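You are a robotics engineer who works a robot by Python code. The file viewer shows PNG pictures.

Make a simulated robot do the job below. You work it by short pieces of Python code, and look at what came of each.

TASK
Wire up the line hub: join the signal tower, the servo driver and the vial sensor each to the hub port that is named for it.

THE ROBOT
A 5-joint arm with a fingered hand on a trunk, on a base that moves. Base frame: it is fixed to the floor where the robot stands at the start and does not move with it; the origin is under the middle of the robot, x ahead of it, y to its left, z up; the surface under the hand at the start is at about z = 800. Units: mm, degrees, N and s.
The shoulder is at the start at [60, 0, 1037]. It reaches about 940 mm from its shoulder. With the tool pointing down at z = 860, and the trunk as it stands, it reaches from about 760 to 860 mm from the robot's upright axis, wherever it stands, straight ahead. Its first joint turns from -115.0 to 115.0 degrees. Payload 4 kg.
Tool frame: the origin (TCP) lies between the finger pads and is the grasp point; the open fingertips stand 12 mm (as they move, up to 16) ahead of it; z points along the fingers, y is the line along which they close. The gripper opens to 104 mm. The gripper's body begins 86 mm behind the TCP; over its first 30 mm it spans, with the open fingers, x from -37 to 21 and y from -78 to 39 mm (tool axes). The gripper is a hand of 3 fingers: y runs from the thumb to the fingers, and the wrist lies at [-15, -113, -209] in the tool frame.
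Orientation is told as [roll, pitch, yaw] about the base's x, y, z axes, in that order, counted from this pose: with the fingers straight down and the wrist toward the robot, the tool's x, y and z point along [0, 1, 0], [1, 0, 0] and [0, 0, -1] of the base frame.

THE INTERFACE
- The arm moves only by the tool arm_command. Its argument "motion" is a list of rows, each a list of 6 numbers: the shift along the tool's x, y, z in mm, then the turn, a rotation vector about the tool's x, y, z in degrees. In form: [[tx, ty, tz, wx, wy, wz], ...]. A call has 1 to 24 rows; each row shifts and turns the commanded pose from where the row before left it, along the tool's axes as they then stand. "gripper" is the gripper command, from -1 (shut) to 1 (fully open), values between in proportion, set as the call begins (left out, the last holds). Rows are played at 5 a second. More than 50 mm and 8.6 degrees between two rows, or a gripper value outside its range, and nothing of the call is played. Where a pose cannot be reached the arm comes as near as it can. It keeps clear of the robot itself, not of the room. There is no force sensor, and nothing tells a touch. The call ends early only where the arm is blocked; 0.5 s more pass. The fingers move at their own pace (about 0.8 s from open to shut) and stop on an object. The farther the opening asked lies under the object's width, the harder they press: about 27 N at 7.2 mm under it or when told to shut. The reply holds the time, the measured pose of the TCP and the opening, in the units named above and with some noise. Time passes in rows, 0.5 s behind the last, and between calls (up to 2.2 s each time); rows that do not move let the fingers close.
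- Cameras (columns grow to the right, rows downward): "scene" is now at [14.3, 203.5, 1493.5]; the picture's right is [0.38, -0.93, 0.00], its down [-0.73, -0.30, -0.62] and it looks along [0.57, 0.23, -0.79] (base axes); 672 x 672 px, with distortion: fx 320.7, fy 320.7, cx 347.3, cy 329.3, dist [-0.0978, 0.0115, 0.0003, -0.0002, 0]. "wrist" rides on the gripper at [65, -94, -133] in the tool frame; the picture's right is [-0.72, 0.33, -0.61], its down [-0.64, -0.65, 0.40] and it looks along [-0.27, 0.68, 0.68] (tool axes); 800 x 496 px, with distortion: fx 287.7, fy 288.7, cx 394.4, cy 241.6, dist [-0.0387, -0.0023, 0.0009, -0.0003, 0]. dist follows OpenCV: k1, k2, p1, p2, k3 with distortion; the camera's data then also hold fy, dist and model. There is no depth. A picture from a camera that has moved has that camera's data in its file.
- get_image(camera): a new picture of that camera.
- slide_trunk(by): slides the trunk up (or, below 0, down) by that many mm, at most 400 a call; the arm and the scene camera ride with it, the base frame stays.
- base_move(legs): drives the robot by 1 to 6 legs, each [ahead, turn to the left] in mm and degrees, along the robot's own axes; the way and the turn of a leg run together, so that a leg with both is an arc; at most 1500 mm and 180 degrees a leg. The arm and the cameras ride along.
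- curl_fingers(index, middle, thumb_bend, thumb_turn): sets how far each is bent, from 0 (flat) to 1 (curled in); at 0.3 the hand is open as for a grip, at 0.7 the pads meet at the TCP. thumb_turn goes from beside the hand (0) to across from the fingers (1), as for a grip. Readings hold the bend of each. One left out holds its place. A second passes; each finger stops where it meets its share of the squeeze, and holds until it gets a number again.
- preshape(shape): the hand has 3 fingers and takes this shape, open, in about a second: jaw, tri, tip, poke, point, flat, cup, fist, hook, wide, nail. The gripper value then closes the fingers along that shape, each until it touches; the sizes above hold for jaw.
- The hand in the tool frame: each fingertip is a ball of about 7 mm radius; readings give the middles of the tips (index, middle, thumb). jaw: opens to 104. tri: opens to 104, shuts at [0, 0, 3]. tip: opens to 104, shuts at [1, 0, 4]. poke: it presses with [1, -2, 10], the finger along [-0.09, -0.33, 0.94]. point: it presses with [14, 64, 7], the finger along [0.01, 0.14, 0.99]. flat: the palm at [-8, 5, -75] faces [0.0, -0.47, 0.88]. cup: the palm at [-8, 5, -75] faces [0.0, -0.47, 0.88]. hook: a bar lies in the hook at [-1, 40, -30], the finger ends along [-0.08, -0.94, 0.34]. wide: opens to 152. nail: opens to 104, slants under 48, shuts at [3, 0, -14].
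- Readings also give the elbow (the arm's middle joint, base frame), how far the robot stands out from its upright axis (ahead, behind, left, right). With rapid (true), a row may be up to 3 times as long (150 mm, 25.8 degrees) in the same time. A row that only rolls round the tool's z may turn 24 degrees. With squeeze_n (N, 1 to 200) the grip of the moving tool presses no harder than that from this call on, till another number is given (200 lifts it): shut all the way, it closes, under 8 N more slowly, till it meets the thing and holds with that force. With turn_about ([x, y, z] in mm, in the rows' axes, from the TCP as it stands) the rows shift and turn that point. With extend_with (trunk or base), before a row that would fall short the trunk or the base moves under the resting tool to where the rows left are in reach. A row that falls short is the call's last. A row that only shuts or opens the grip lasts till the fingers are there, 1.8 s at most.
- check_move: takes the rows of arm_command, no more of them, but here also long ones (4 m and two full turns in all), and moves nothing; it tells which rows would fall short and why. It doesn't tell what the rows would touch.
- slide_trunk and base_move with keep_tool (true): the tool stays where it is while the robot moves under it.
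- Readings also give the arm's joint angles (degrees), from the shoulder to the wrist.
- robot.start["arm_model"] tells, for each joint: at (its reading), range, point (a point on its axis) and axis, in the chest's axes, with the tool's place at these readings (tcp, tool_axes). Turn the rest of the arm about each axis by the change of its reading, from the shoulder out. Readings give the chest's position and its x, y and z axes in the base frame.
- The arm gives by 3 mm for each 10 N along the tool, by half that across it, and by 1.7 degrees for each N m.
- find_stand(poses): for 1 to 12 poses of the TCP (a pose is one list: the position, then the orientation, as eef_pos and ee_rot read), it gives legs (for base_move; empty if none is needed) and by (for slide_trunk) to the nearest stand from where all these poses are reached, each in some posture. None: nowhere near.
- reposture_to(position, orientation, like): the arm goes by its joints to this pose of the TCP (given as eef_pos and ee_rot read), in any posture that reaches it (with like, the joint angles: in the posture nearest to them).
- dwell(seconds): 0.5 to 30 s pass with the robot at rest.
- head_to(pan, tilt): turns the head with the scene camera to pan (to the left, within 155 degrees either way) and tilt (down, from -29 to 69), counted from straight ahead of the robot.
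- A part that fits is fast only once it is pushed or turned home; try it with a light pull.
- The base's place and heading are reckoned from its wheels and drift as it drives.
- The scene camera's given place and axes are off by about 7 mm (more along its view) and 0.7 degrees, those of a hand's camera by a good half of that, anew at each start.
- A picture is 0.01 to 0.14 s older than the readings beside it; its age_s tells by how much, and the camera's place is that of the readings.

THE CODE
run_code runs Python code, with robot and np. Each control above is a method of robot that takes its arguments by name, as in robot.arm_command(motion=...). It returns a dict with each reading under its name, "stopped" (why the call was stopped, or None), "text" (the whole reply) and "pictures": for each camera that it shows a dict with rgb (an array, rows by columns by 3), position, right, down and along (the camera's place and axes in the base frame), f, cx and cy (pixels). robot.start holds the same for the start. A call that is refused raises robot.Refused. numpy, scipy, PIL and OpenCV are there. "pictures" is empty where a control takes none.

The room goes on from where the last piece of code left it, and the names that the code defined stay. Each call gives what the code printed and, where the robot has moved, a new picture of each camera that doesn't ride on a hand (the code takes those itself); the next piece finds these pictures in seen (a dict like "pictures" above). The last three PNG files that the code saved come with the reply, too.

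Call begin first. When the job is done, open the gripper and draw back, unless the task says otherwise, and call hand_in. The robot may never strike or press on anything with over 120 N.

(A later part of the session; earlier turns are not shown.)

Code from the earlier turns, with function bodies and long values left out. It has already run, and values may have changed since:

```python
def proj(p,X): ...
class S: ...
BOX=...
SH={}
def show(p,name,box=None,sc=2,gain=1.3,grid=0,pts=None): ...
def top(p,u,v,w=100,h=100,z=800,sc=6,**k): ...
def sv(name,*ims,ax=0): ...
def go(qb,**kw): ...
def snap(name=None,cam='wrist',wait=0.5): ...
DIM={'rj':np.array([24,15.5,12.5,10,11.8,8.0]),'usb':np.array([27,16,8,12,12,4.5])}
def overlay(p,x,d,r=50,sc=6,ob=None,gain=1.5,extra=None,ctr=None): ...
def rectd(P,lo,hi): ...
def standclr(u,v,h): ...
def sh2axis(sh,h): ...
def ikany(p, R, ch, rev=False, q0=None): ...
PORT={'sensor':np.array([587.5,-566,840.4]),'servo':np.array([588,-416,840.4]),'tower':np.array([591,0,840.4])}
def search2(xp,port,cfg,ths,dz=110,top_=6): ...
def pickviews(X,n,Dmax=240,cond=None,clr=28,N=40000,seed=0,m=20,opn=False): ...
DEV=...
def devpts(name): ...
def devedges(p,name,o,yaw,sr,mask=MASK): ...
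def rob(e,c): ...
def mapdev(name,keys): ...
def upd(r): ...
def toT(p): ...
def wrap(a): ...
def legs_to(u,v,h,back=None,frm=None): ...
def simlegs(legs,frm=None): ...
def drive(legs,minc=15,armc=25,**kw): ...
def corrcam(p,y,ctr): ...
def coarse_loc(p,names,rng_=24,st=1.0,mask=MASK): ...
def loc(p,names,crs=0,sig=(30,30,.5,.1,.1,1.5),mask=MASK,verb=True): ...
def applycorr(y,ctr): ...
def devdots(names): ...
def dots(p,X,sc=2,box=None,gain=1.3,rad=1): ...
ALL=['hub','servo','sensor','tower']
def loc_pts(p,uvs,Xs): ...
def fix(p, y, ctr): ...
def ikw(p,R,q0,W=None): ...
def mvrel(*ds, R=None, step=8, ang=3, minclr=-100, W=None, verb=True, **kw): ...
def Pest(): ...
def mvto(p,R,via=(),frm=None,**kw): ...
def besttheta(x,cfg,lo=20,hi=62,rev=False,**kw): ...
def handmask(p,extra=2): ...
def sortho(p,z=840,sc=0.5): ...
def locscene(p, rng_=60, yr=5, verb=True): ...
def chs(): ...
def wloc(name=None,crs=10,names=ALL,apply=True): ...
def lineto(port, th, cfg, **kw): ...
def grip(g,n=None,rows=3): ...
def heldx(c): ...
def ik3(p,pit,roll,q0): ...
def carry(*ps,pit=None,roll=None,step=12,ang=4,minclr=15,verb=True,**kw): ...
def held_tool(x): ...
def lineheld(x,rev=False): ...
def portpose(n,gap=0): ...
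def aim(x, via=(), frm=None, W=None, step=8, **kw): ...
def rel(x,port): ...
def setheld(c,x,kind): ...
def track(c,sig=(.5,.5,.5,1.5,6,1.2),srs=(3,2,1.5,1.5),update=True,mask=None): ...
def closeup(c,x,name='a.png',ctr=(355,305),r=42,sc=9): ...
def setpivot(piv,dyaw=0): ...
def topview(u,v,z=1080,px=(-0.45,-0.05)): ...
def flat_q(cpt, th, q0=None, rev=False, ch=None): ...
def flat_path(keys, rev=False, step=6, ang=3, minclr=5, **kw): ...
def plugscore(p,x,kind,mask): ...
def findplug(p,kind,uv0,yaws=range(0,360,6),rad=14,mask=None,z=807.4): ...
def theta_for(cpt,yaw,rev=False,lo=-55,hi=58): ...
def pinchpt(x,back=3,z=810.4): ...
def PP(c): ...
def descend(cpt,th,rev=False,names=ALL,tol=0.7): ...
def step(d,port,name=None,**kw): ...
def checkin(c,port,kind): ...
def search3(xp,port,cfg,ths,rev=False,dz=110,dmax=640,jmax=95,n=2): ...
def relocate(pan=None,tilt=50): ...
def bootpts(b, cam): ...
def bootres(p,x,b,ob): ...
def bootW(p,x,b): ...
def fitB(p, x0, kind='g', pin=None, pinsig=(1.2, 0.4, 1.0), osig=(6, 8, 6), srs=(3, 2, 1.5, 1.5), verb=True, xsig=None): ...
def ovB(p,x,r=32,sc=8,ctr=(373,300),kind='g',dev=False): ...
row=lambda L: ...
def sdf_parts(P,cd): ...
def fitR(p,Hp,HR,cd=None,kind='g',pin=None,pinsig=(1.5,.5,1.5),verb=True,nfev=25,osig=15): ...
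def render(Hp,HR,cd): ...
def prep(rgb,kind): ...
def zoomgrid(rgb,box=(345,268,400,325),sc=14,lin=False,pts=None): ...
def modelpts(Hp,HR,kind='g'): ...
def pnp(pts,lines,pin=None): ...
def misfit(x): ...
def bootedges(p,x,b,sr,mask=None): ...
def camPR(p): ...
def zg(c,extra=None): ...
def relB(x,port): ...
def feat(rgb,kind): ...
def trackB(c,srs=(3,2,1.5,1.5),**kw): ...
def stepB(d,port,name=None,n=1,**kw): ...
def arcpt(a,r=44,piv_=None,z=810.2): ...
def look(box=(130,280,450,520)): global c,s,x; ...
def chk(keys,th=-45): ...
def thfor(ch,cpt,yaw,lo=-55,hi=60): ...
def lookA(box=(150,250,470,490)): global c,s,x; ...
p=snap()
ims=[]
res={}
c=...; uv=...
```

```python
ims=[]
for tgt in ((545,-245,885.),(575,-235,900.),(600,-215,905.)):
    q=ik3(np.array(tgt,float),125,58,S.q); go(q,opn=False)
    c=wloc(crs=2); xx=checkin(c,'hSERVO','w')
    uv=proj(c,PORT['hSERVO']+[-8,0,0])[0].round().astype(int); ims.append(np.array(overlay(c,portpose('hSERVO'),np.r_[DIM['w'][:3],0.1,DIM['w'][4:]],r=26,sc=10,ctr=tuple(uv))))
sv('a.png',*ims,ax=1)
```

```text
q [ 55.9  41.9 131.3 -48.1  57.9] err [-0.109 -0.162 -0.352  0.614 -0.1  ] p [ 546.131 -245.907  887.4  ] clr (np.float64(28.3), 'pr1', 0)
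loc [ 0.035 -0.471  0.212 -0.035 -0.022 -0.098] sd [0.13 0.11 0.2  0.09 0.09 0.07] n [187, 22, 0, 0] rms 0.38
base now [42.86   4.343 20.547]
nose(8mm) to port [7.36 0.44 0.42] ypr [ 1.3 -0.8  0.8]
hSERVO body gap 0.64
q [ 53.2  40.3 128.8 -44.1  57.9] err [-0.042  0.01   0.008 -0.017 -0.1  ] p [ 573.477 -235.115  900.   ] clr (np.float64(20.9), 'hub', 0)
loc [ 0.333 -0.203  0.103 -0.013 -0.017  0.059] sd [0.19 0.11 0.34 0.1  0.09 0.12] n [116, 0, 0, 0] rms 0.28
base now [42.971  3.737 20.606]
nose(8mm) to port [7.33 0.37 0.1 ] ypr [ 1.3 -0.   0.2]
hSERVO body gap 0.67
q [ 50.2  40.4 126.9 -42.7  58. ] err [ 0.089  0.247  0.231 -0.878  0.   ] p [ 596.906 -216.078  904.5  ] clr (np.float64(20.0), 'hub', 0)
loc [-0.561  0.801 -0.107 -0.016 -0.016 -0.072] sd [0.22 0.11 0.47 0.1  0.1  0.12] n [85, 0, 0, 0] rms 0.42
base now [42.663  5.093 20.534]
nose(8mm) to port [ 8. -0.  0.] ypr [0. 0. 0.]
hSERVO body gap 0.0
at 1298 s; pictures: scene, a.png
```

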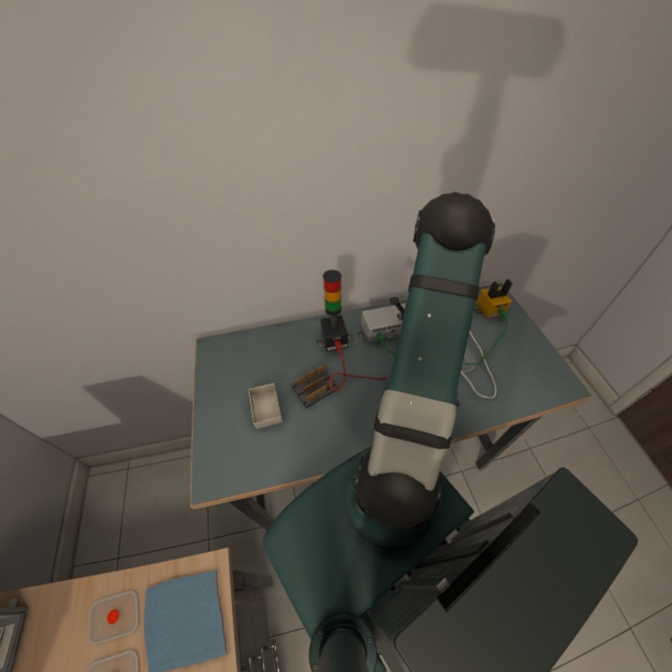

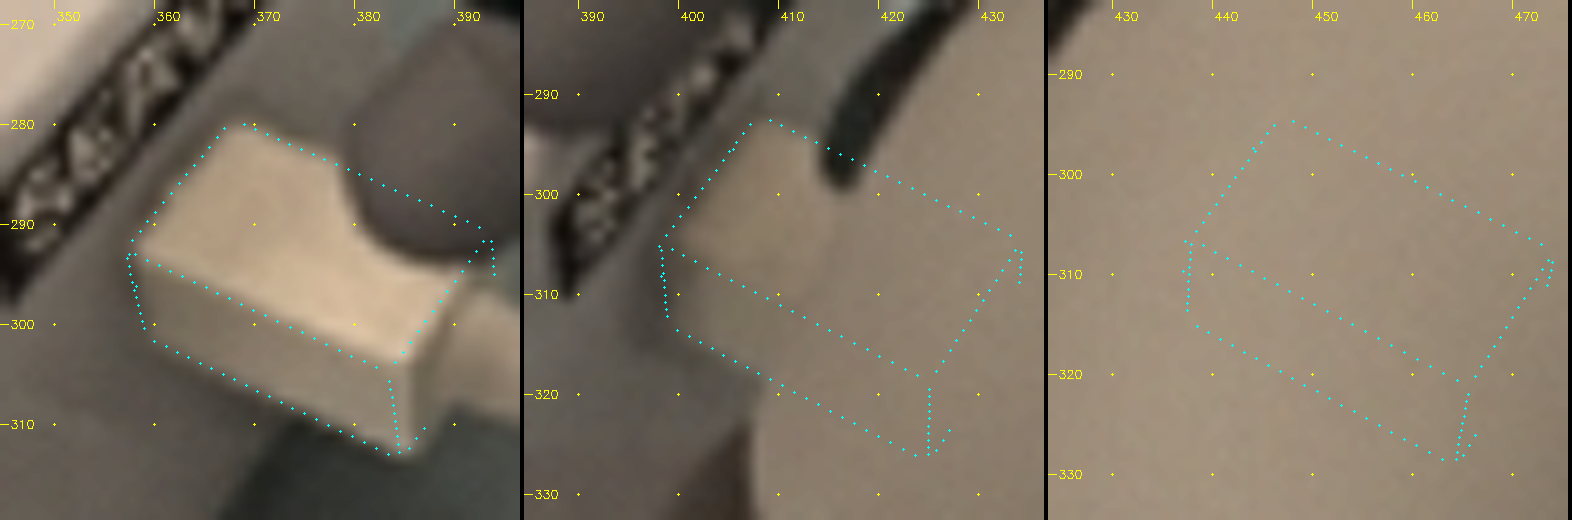

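```python
print(list(SH.keys()))
for k,p in SH.items():
    try:
        if p['rgb'].shape[1]!=800: continue
        d=PORT['hSERVO']+[-12,0,0]-p['position']; dist=np.linalg.norm(d); uv=proj(p,PORT['hSERVO']+[-12,0,0])[0]
        if dist<330 and d@p['along']>50 and 20<uv[0]<780 and 20<uv[1]<476: print(k,round(dist),uv.round())
    except Exception as e: pass
for th in (42,44,46): print(th,lineto('hSERVO',th,'A'))
```

```text
['h1', 'h2', 'd1', 'd2', 'g1', 'g2', 't1', 't2', 'r1', 'tip-0.3', 'tip-0.5', 'tip-0.7', 'tip-1', 'nail-0.3', 'nail-0.5', 'nail-0.7', 'nail-1', 'c0', 'c1', 'c2', 'c3', 'c4', 'c5', 'c6', 'c7', 'c8', 'c9', 'c10', 'c11', 'c12', 'c13', 'b1', 'b2', 'e0', 'e1', 'e2', 'e3', 'w2a', 'w2b', 'w1top', 'gg0', 'gg1', 'gg2', 'gg3', 'w1a', 'w1b', 'w1c', 'w1d', 'w1e', 'w1f', 'w1g', 'w1h', 'w1i', 'w1j', 'w1k', 'top1', 'w2c', 'w2d', 'w2e', 'w2f', 'w2g', 'w2h', 'w2i', 'w2j', 'w2k', 'w2l', 'w2m', 'w2n', 'top2', 'g2a', 'g2b', 'w1', 's1', 'w2', 'w3', 's2', 'w4', 'w5', 'w6', 's3', 'w7', 'w8', 'w9', 'w10', 'g2c', 'g2d', 'g2e', 'g2f', 'g2g', 'g2h', 'g2i', 'g2j', 'g2k', 'g2l', 'g2m', 'g2n', 'g2o', 'g2p', 'top3', 'top4', 'dryB1', 's4', 'dryB2', 'g1a', 'g1b', 'g1c', 'g1d', 'g1e', 'g1f', 'g1g', 'g1h', 'g1i', 'g1j', 'g1k', 'g1l', 's5', 'g1m', 'g1n', 'g1o', 's6', 'g1p', 'g1q', 'g1r', 'g1s', 'g1t', 'g1u', 'g1v', 'g1w', 'g1x', 'g1y', 'g1z', 'g1A', 'g1B', 'g1C', 'g1D', 'g1E', 'g1F', 'g1G', 'g1H', 'g1I', 'g1J', 'g1K', 'g1L', 'top5', 'top6', 'dryB3', 's7', 'dryB4', 'dryB5', 'm_dryB1', 'm_dryB2', 'm_dryB3', 'm_g1o', 'm_g1L', 'dryB6', 'r1a', 'r1b', 'r1c', 'r1d', 'r1e', 'r1f', 'r1g', 'dryB7', 'top7', 'r2a', 'r2b', 'r2c', 's8', 'r2d', 's9', 'r2e', 'r2f', 'r2g', 'r2h', 't16', 't0', 'finsensor', 'finservo', 'finhSERVO', 'finhTOWER', 'finhSENSOR']
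h1 232 [ 68. 229.]
h2 155 [132. 207.]
tip-0.3 270 [211. 337.]
tip-0.5 270 [211. 337.]
tip-0.7 270 [211. 337.]
tip-1 270 [211. 337.]
nail-0.3 270 [211. 337.]
nail-0.5 270 [211. 337.]
nail-0.7 270 [211. 337.]
nail-1 270 [211. 337.]
c0 227 [79. 55.]
c1 223 [525. 112.]
c2 147 [254. 135.]
c3 267 [276. 308.]
c4 250 [374. 229.]
c5 168 [ 93. 424.]
c6 219 [216. 274.]
c7 284 [219. 409.]
c8 279 [337. 276.]
c9 219 [164. 470.]
c10 265 [306. 216.]
c11 225 [284. 263.]
c12 277 [363. 422.]
c13 235 [406. 208.]
e0 271 [729.  34.]
w1h 256 [284. 414.]
w1i 191 [321. 296.]
w1j 181 [351. 303.]
w1k 223 [345. 335.]
dryB2 272 [199. 407.]
g1o 317 [171. 457.]
m_dryB2 272 [199. 407.]
m_g1o 317 [171. 457.]
finhSERVO 264 [337. 315.]
finhTOWER 284 [372. 276.]
42 (np.float64(119.49814404130107), np.float64(314.1586785791698), array([154.568,  47.009]), np.float64(40.79395166801379))
44 (np.float64(109.1197742495587), np.float64(314.62949165684273), array([144.85 ,  43.368]), np.float64(43.33051929863035))
46 (np.float64(99.28655040552039), np.float64(315.1247212137933), array([135.641,  39.919]), np.float64(45.99277312804577))
at 1298 s; pictures: none, as the robot has not moved
```

```python
ims=[]
for k in ('w1j','w1k','finhSERVO','finhTOWER'):
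    p=SH[k]; cc,y,ctr=loc(p,['hub'],sig=(3,3,.5,.1,.1,.3),verb=False); print(k); checkin(cc,'hSERVO','w')
    uv=proj(cc,PORT['hSERVO']+[-8,0,0])[0].round().astype(int); ims.append(np.array(overlay(cc,portpose('hSERVO'),np.r_[DIM['w'][:3],0.1,DIM['w'][4:]],r=24,sc=8,ctr=tuple(uv))))
sv('a.png',*ims,ax=1)
```

```text
w1j
nose(8mm) to port [6.72 0.93 0.49] ypr [ 1.3 -2.1  0. ]
hSERVO body gap 1.28
w1k
nose(8mm) to port [7.56 0.47 0.4 ] ypr [ 0.4 -1.2  1. ]
hSERVO body gap 0.44
finhSERVO
nose(8mm) to port [7.44 0.32 0.3 ] ypr [ 1.4 -0.1  1.1]
hSERVO body gap 0.56
finhTOWER
nose(8mm) to port [ 7.74 -0.39 -1.1 ] ypr [-0.7  3.5  0.5]
hSERVO body gap 0.26
at 1298 s; pictures: a.png
```

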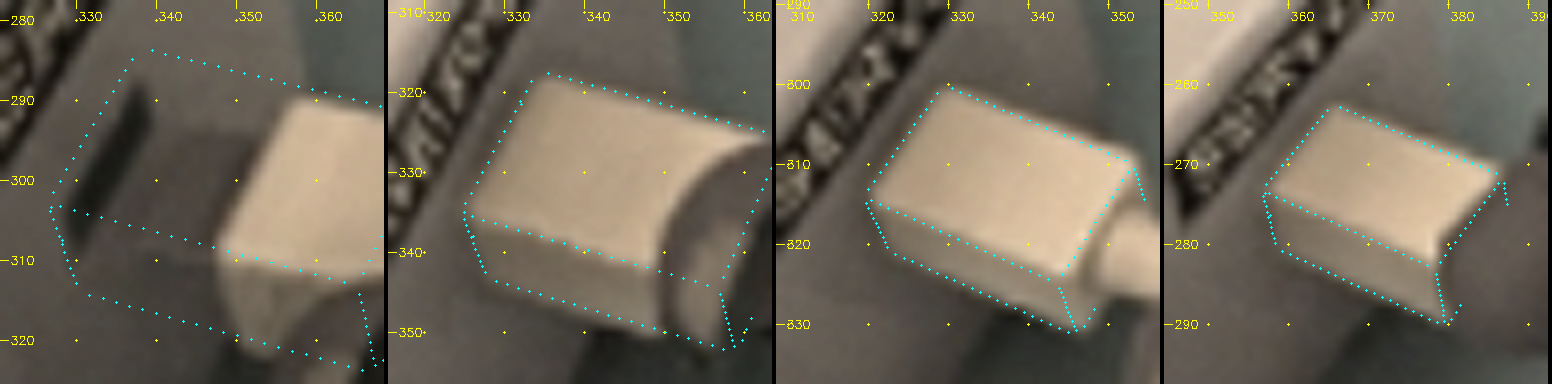

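```python
carry((560,-215,950),(520,-160,960),pit=138,minclr=15)
q=ik3(np.array([515,5,925.]),142,60,S.q); print(q); go(q,opn=False)
p=snap(); c,y,ctr=loc(p,ALL,crs=2,sig=(3,3,.5,.1,.1,.3)); checkin(c,'tower','r')
uv=proj(c,PORT['tower']+[-8,0,0])[0].round().astype(int)
sv('a.png',overlay(c,portpose('tower'),np.r_[DIM['r'][:3],0.1,DIM['r'][4:]],r=40,sc=8,ctr=tuple(uv)),show(c,None,(uv[0]-40,uv[1]-40,uv[0]+40,uv[1]+40),sc=8,gain=1.7),ax=1)
carry((490,-20,1010),pit=150,minclr=15)
drive([[-120,0]],minc=15,armc=25)
grip(1.0,rows=5)
go(np.array([100,8,120,0,0.]))
upd(robot.head_to(pan=-35.,tilt=48.))
s=snap(cam='scene'); show(s,'s.png',(120,200,660,560),sc=3,gain=1.4)
```

```text
carry p [ 518.648 -160.671  962.   ] q [ 49.1  18.1 140.4 -20.5  57.8] clr (np.float64(53.6), 'hub', 6) gap 24.0
[ 28.701  20.932 145.845 -24.776  60.   ]
q [ 28.9  21.  145.7 -24.4  59.8] err [ 0.199  0.068 -0.145  0.376 -0.2  ] p [513.541   3.312 925.2  ] clr (np.float64(63.0), 'tower', 4)
loc [-0.677 -0.454  0.    -0.003  0.002 -0.011] sd [0.63 0.46 0.5  0.1  0.1  0.3 ] n [0, 0, 0, 16] rms 0.17
nose(8mm) to port [7.38 0.22 0.2 ] ypr [ 0.3 -0.5  0.8]
tower body gap 0.62
carry p [ 490.478  -19.201 1010.6  ] q [ 32.7   1.4 143.5   5.   60.2] clr (np.float64(69.6), 'tower', 6) gap 24.0
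legs [[-120.0, 0.0]] base clr 86 arm clr (np.float64(107.2), 'tower', 4)
stopped None base [-70.975 -37.311  20.576] want [-69.691 -36.859  20.534]
grip 1.0 None gap 104.3 [[0.0, 57.8, 1.9], [-9.1, -2.5, -46.7], [-0.2, -59.5, 1.8]] None
q [ 99.9   8.  120.2  -0.2   0.3] err [-0.1  0.   0.2 -0.2  0.3] p [ 103.309 -553.929 1115.5  ] clr (np.float64(115.1), 'vials', 16)
at 1316 s; pictures: scene, a.png, s.png
```

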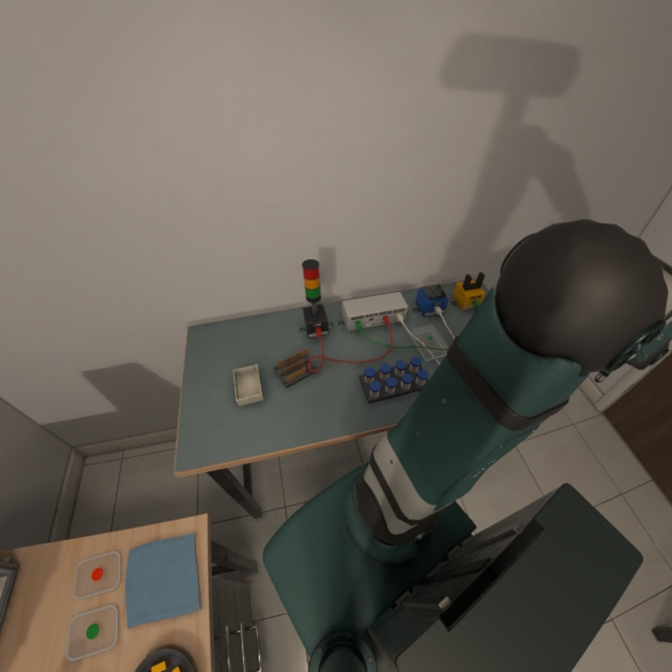

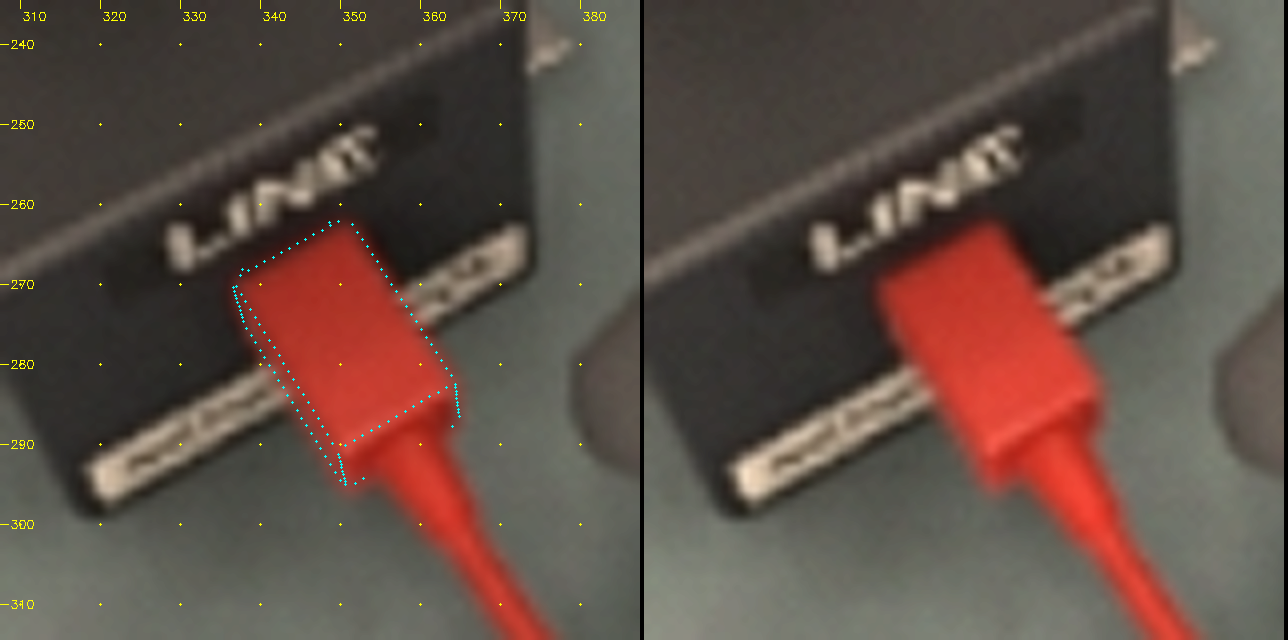

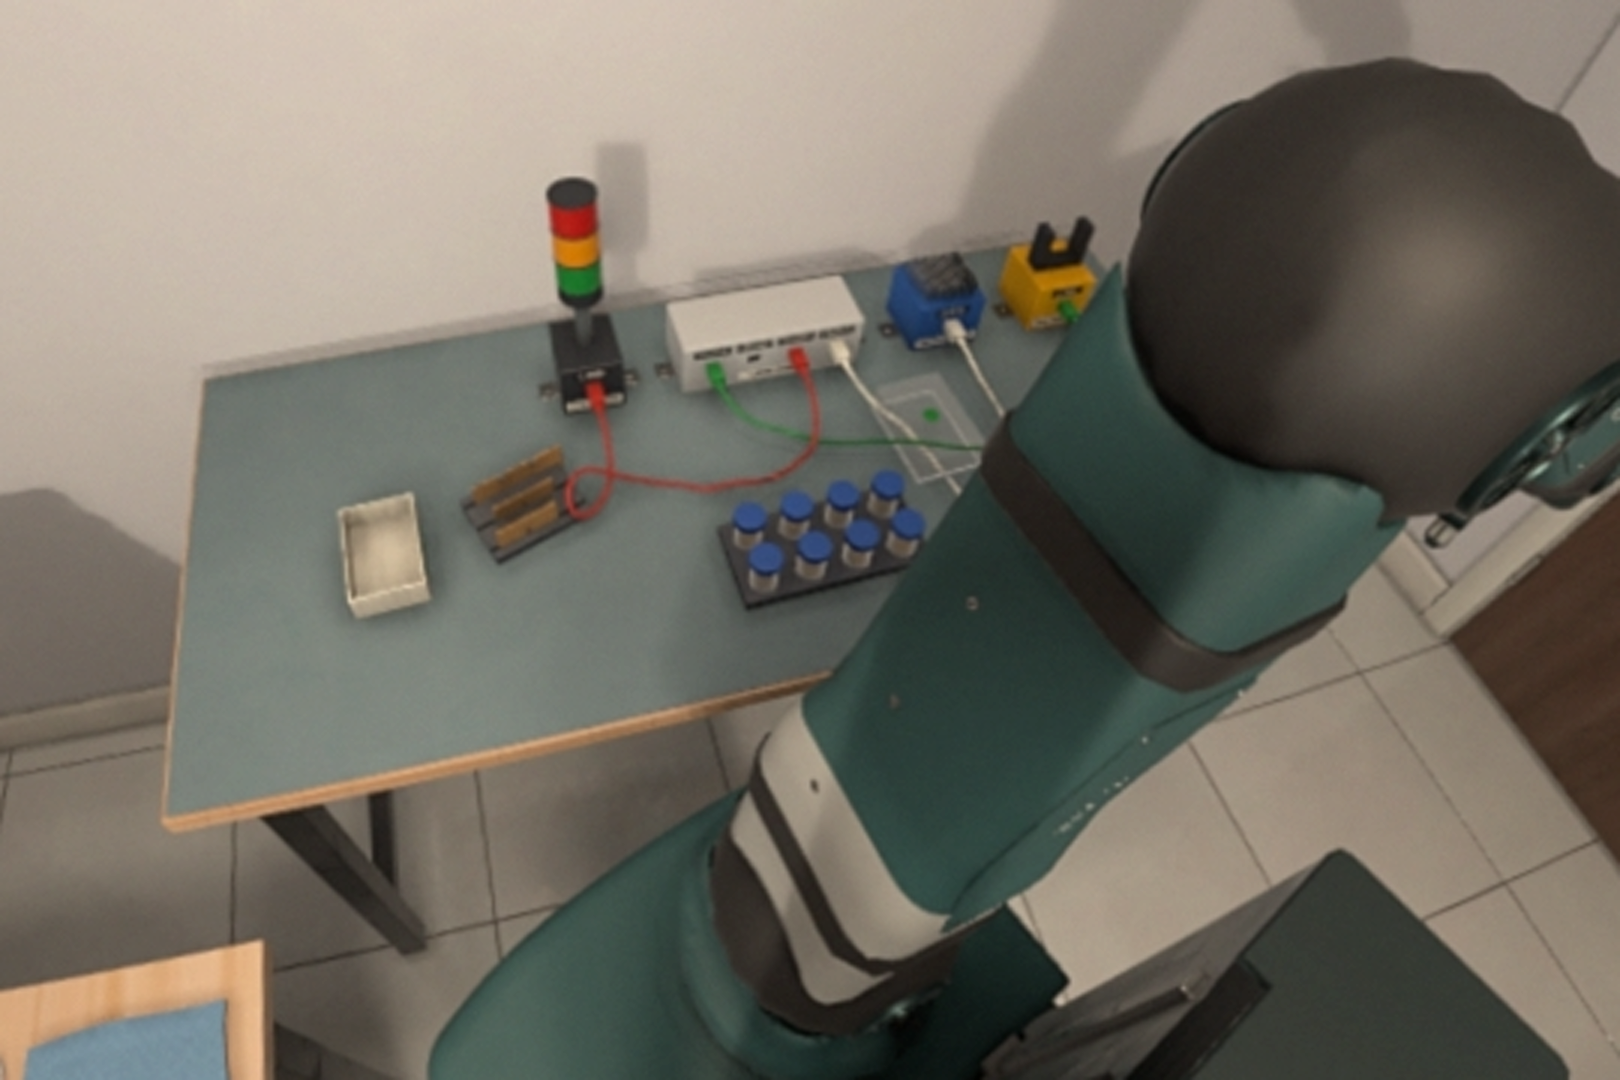

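```python
drive([[0,-45]],minc=15,armc=25)
upd(robot.dwell(seconds=2))
ps=relocate()
sv('t.png',top(ps,490,-130,w=1140,h=540,z=812,sc=1.4,grid=50,gain=1.4))
show(ps,'s.png',(150,260,600,520),sc=3.5,gain=1.4)
print(S.r['text'])
```

```text
legs [[0.0, -45.0]] base clr 122 arm clr (np.float64(341.9), 'table', 0)
stopped None base [-70.372 -37.119 -24.517] want [-70.453 -37.177 -24.424]
scene loc [6.909 3.206 1.611] 2817.7358221689856 [2474, 2227, 2023]
base now [-65.269 -38.716 -24.039]
t: 1322.1
eef_pos: [252.9, -547.7, 1115.2]
ee_rot: [0.1, -15.0, -70.7]
finger_gap: 104.3
shape: tip
bend: [0.3, 0.93, 0.3, 0.97]
fingertips: [[0.0, 57.8, 1.9], [-9.1, -2.5, -46.7], [-0.2, -59.5, 1.8]]
joint angles: [99.9, 8.0, 0.0, 120.1, 0.0, -0.2, 0.3]
elbow: [82.8, -113.6, 1479.7]
trunk travel left (down, up): [-660.0, 330.0]
robot x, y, heading: [4.3, -63.2, 29.6]
stands out: [286.0, 286.0, 326.0, 612.0]
chest position: [1.6, -63.0, 1145.7]
chest axes: [[0.8708, 0.4916, 0.0], [-0.4916, 0.8708, 0.0], [0.0, 0.0, 1.0]]
head pan, tilt: [10.7, 49.9]
at 1322 s; pictures: scene, t.png, s.png
```

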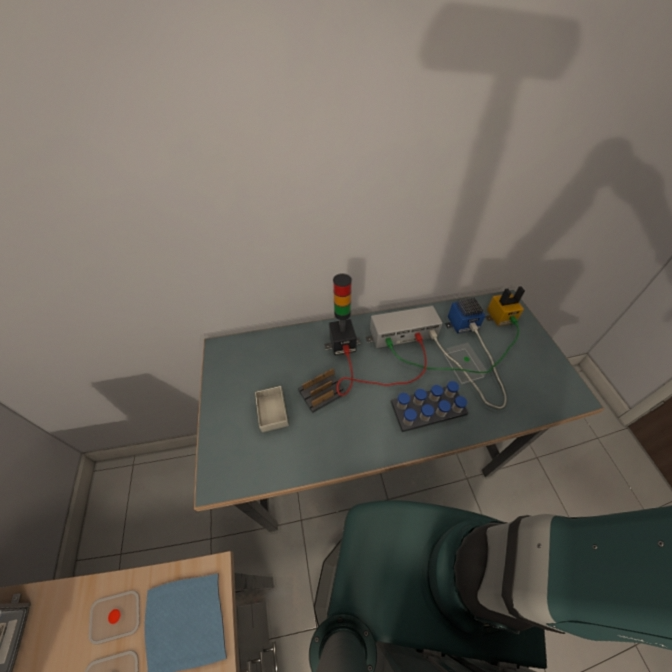

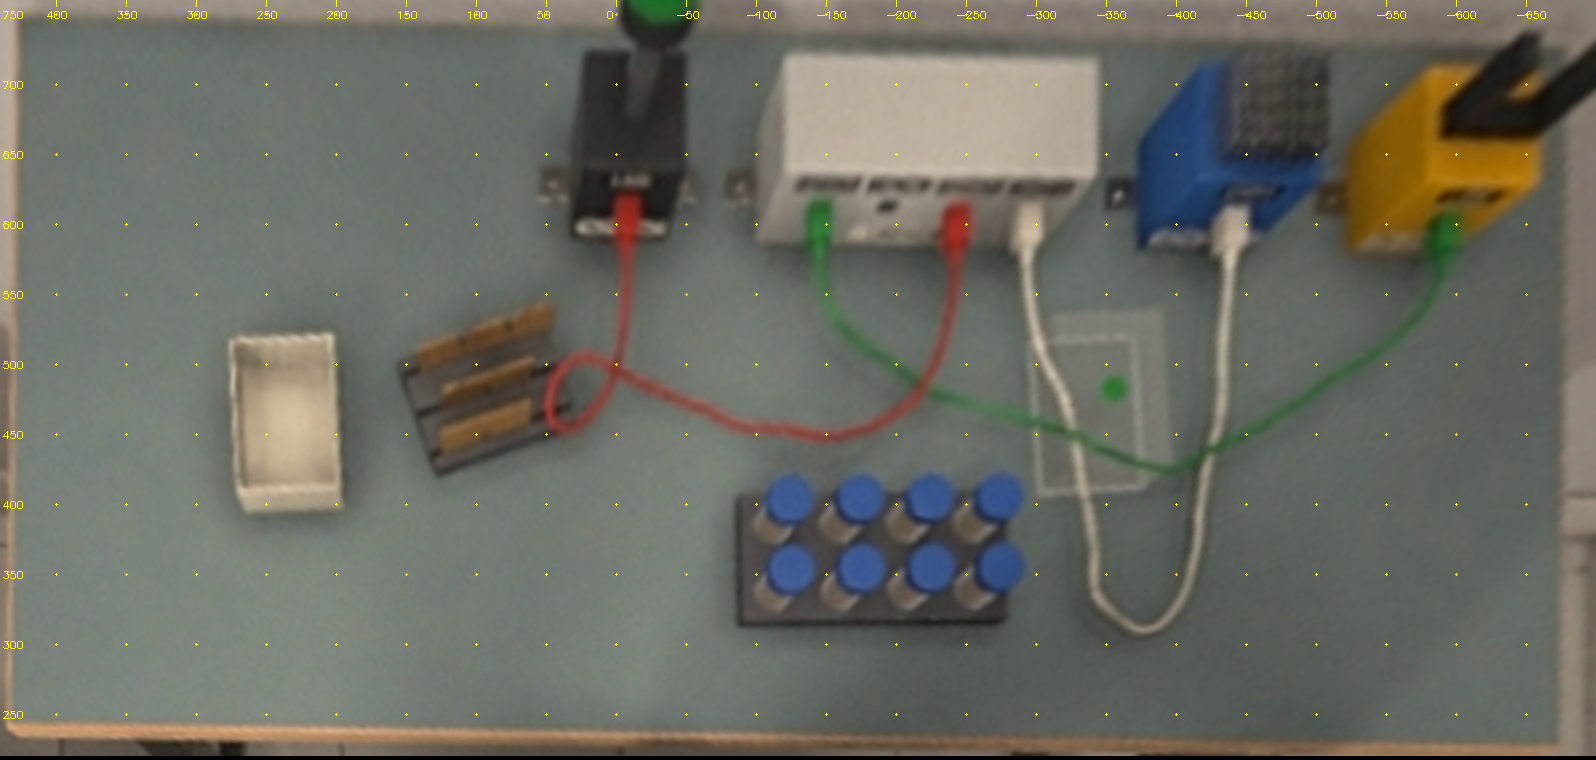

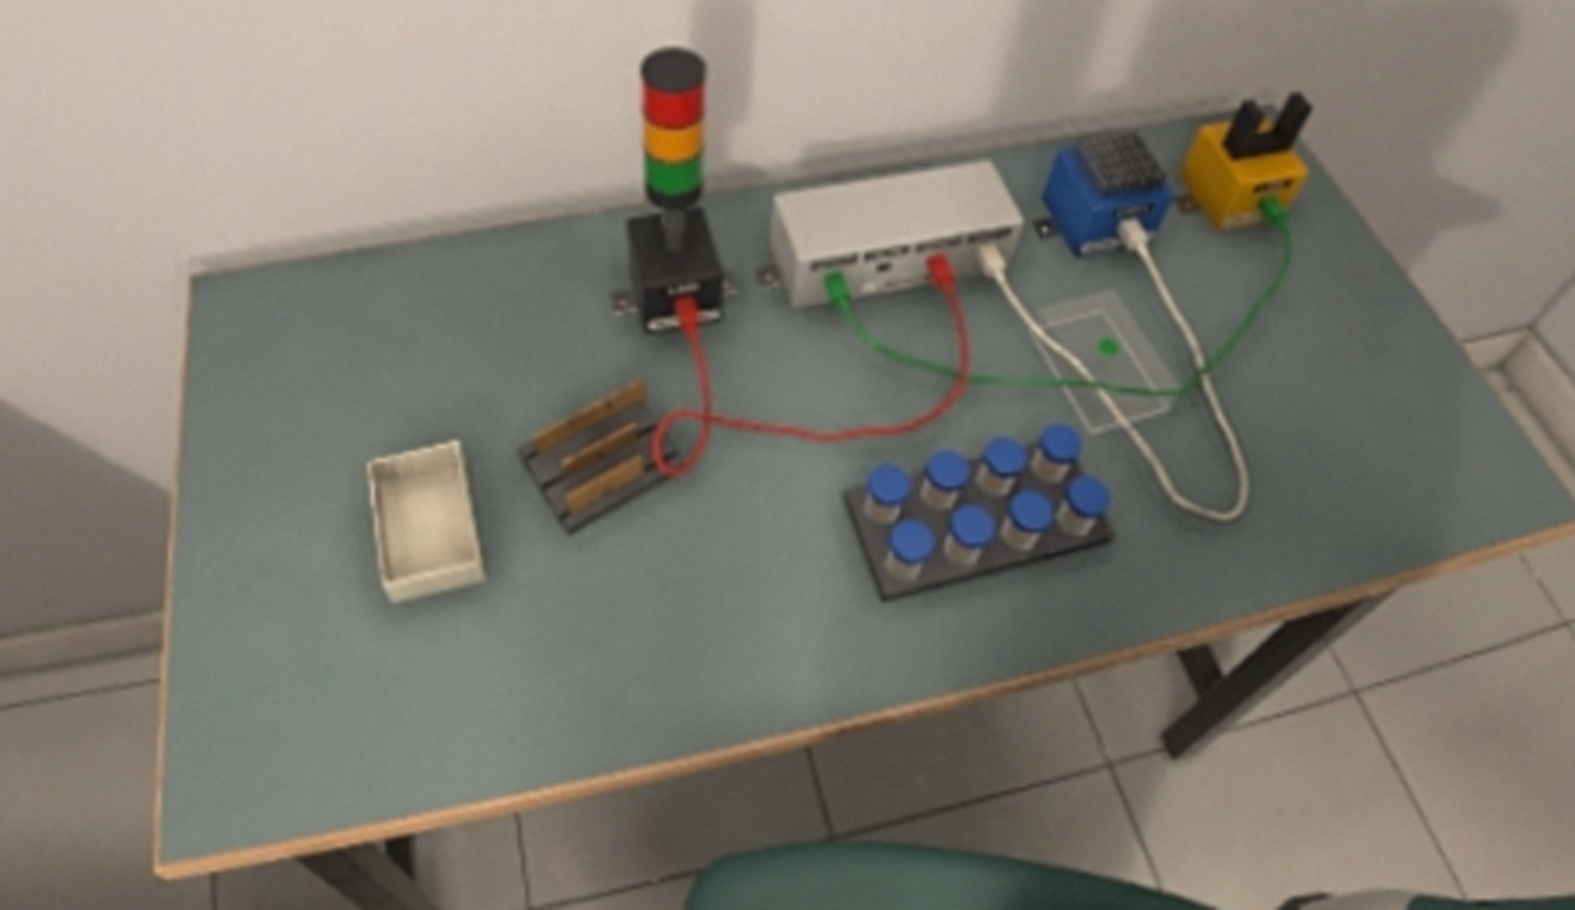

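Request:
hand_in()

```text
Handed in.
```

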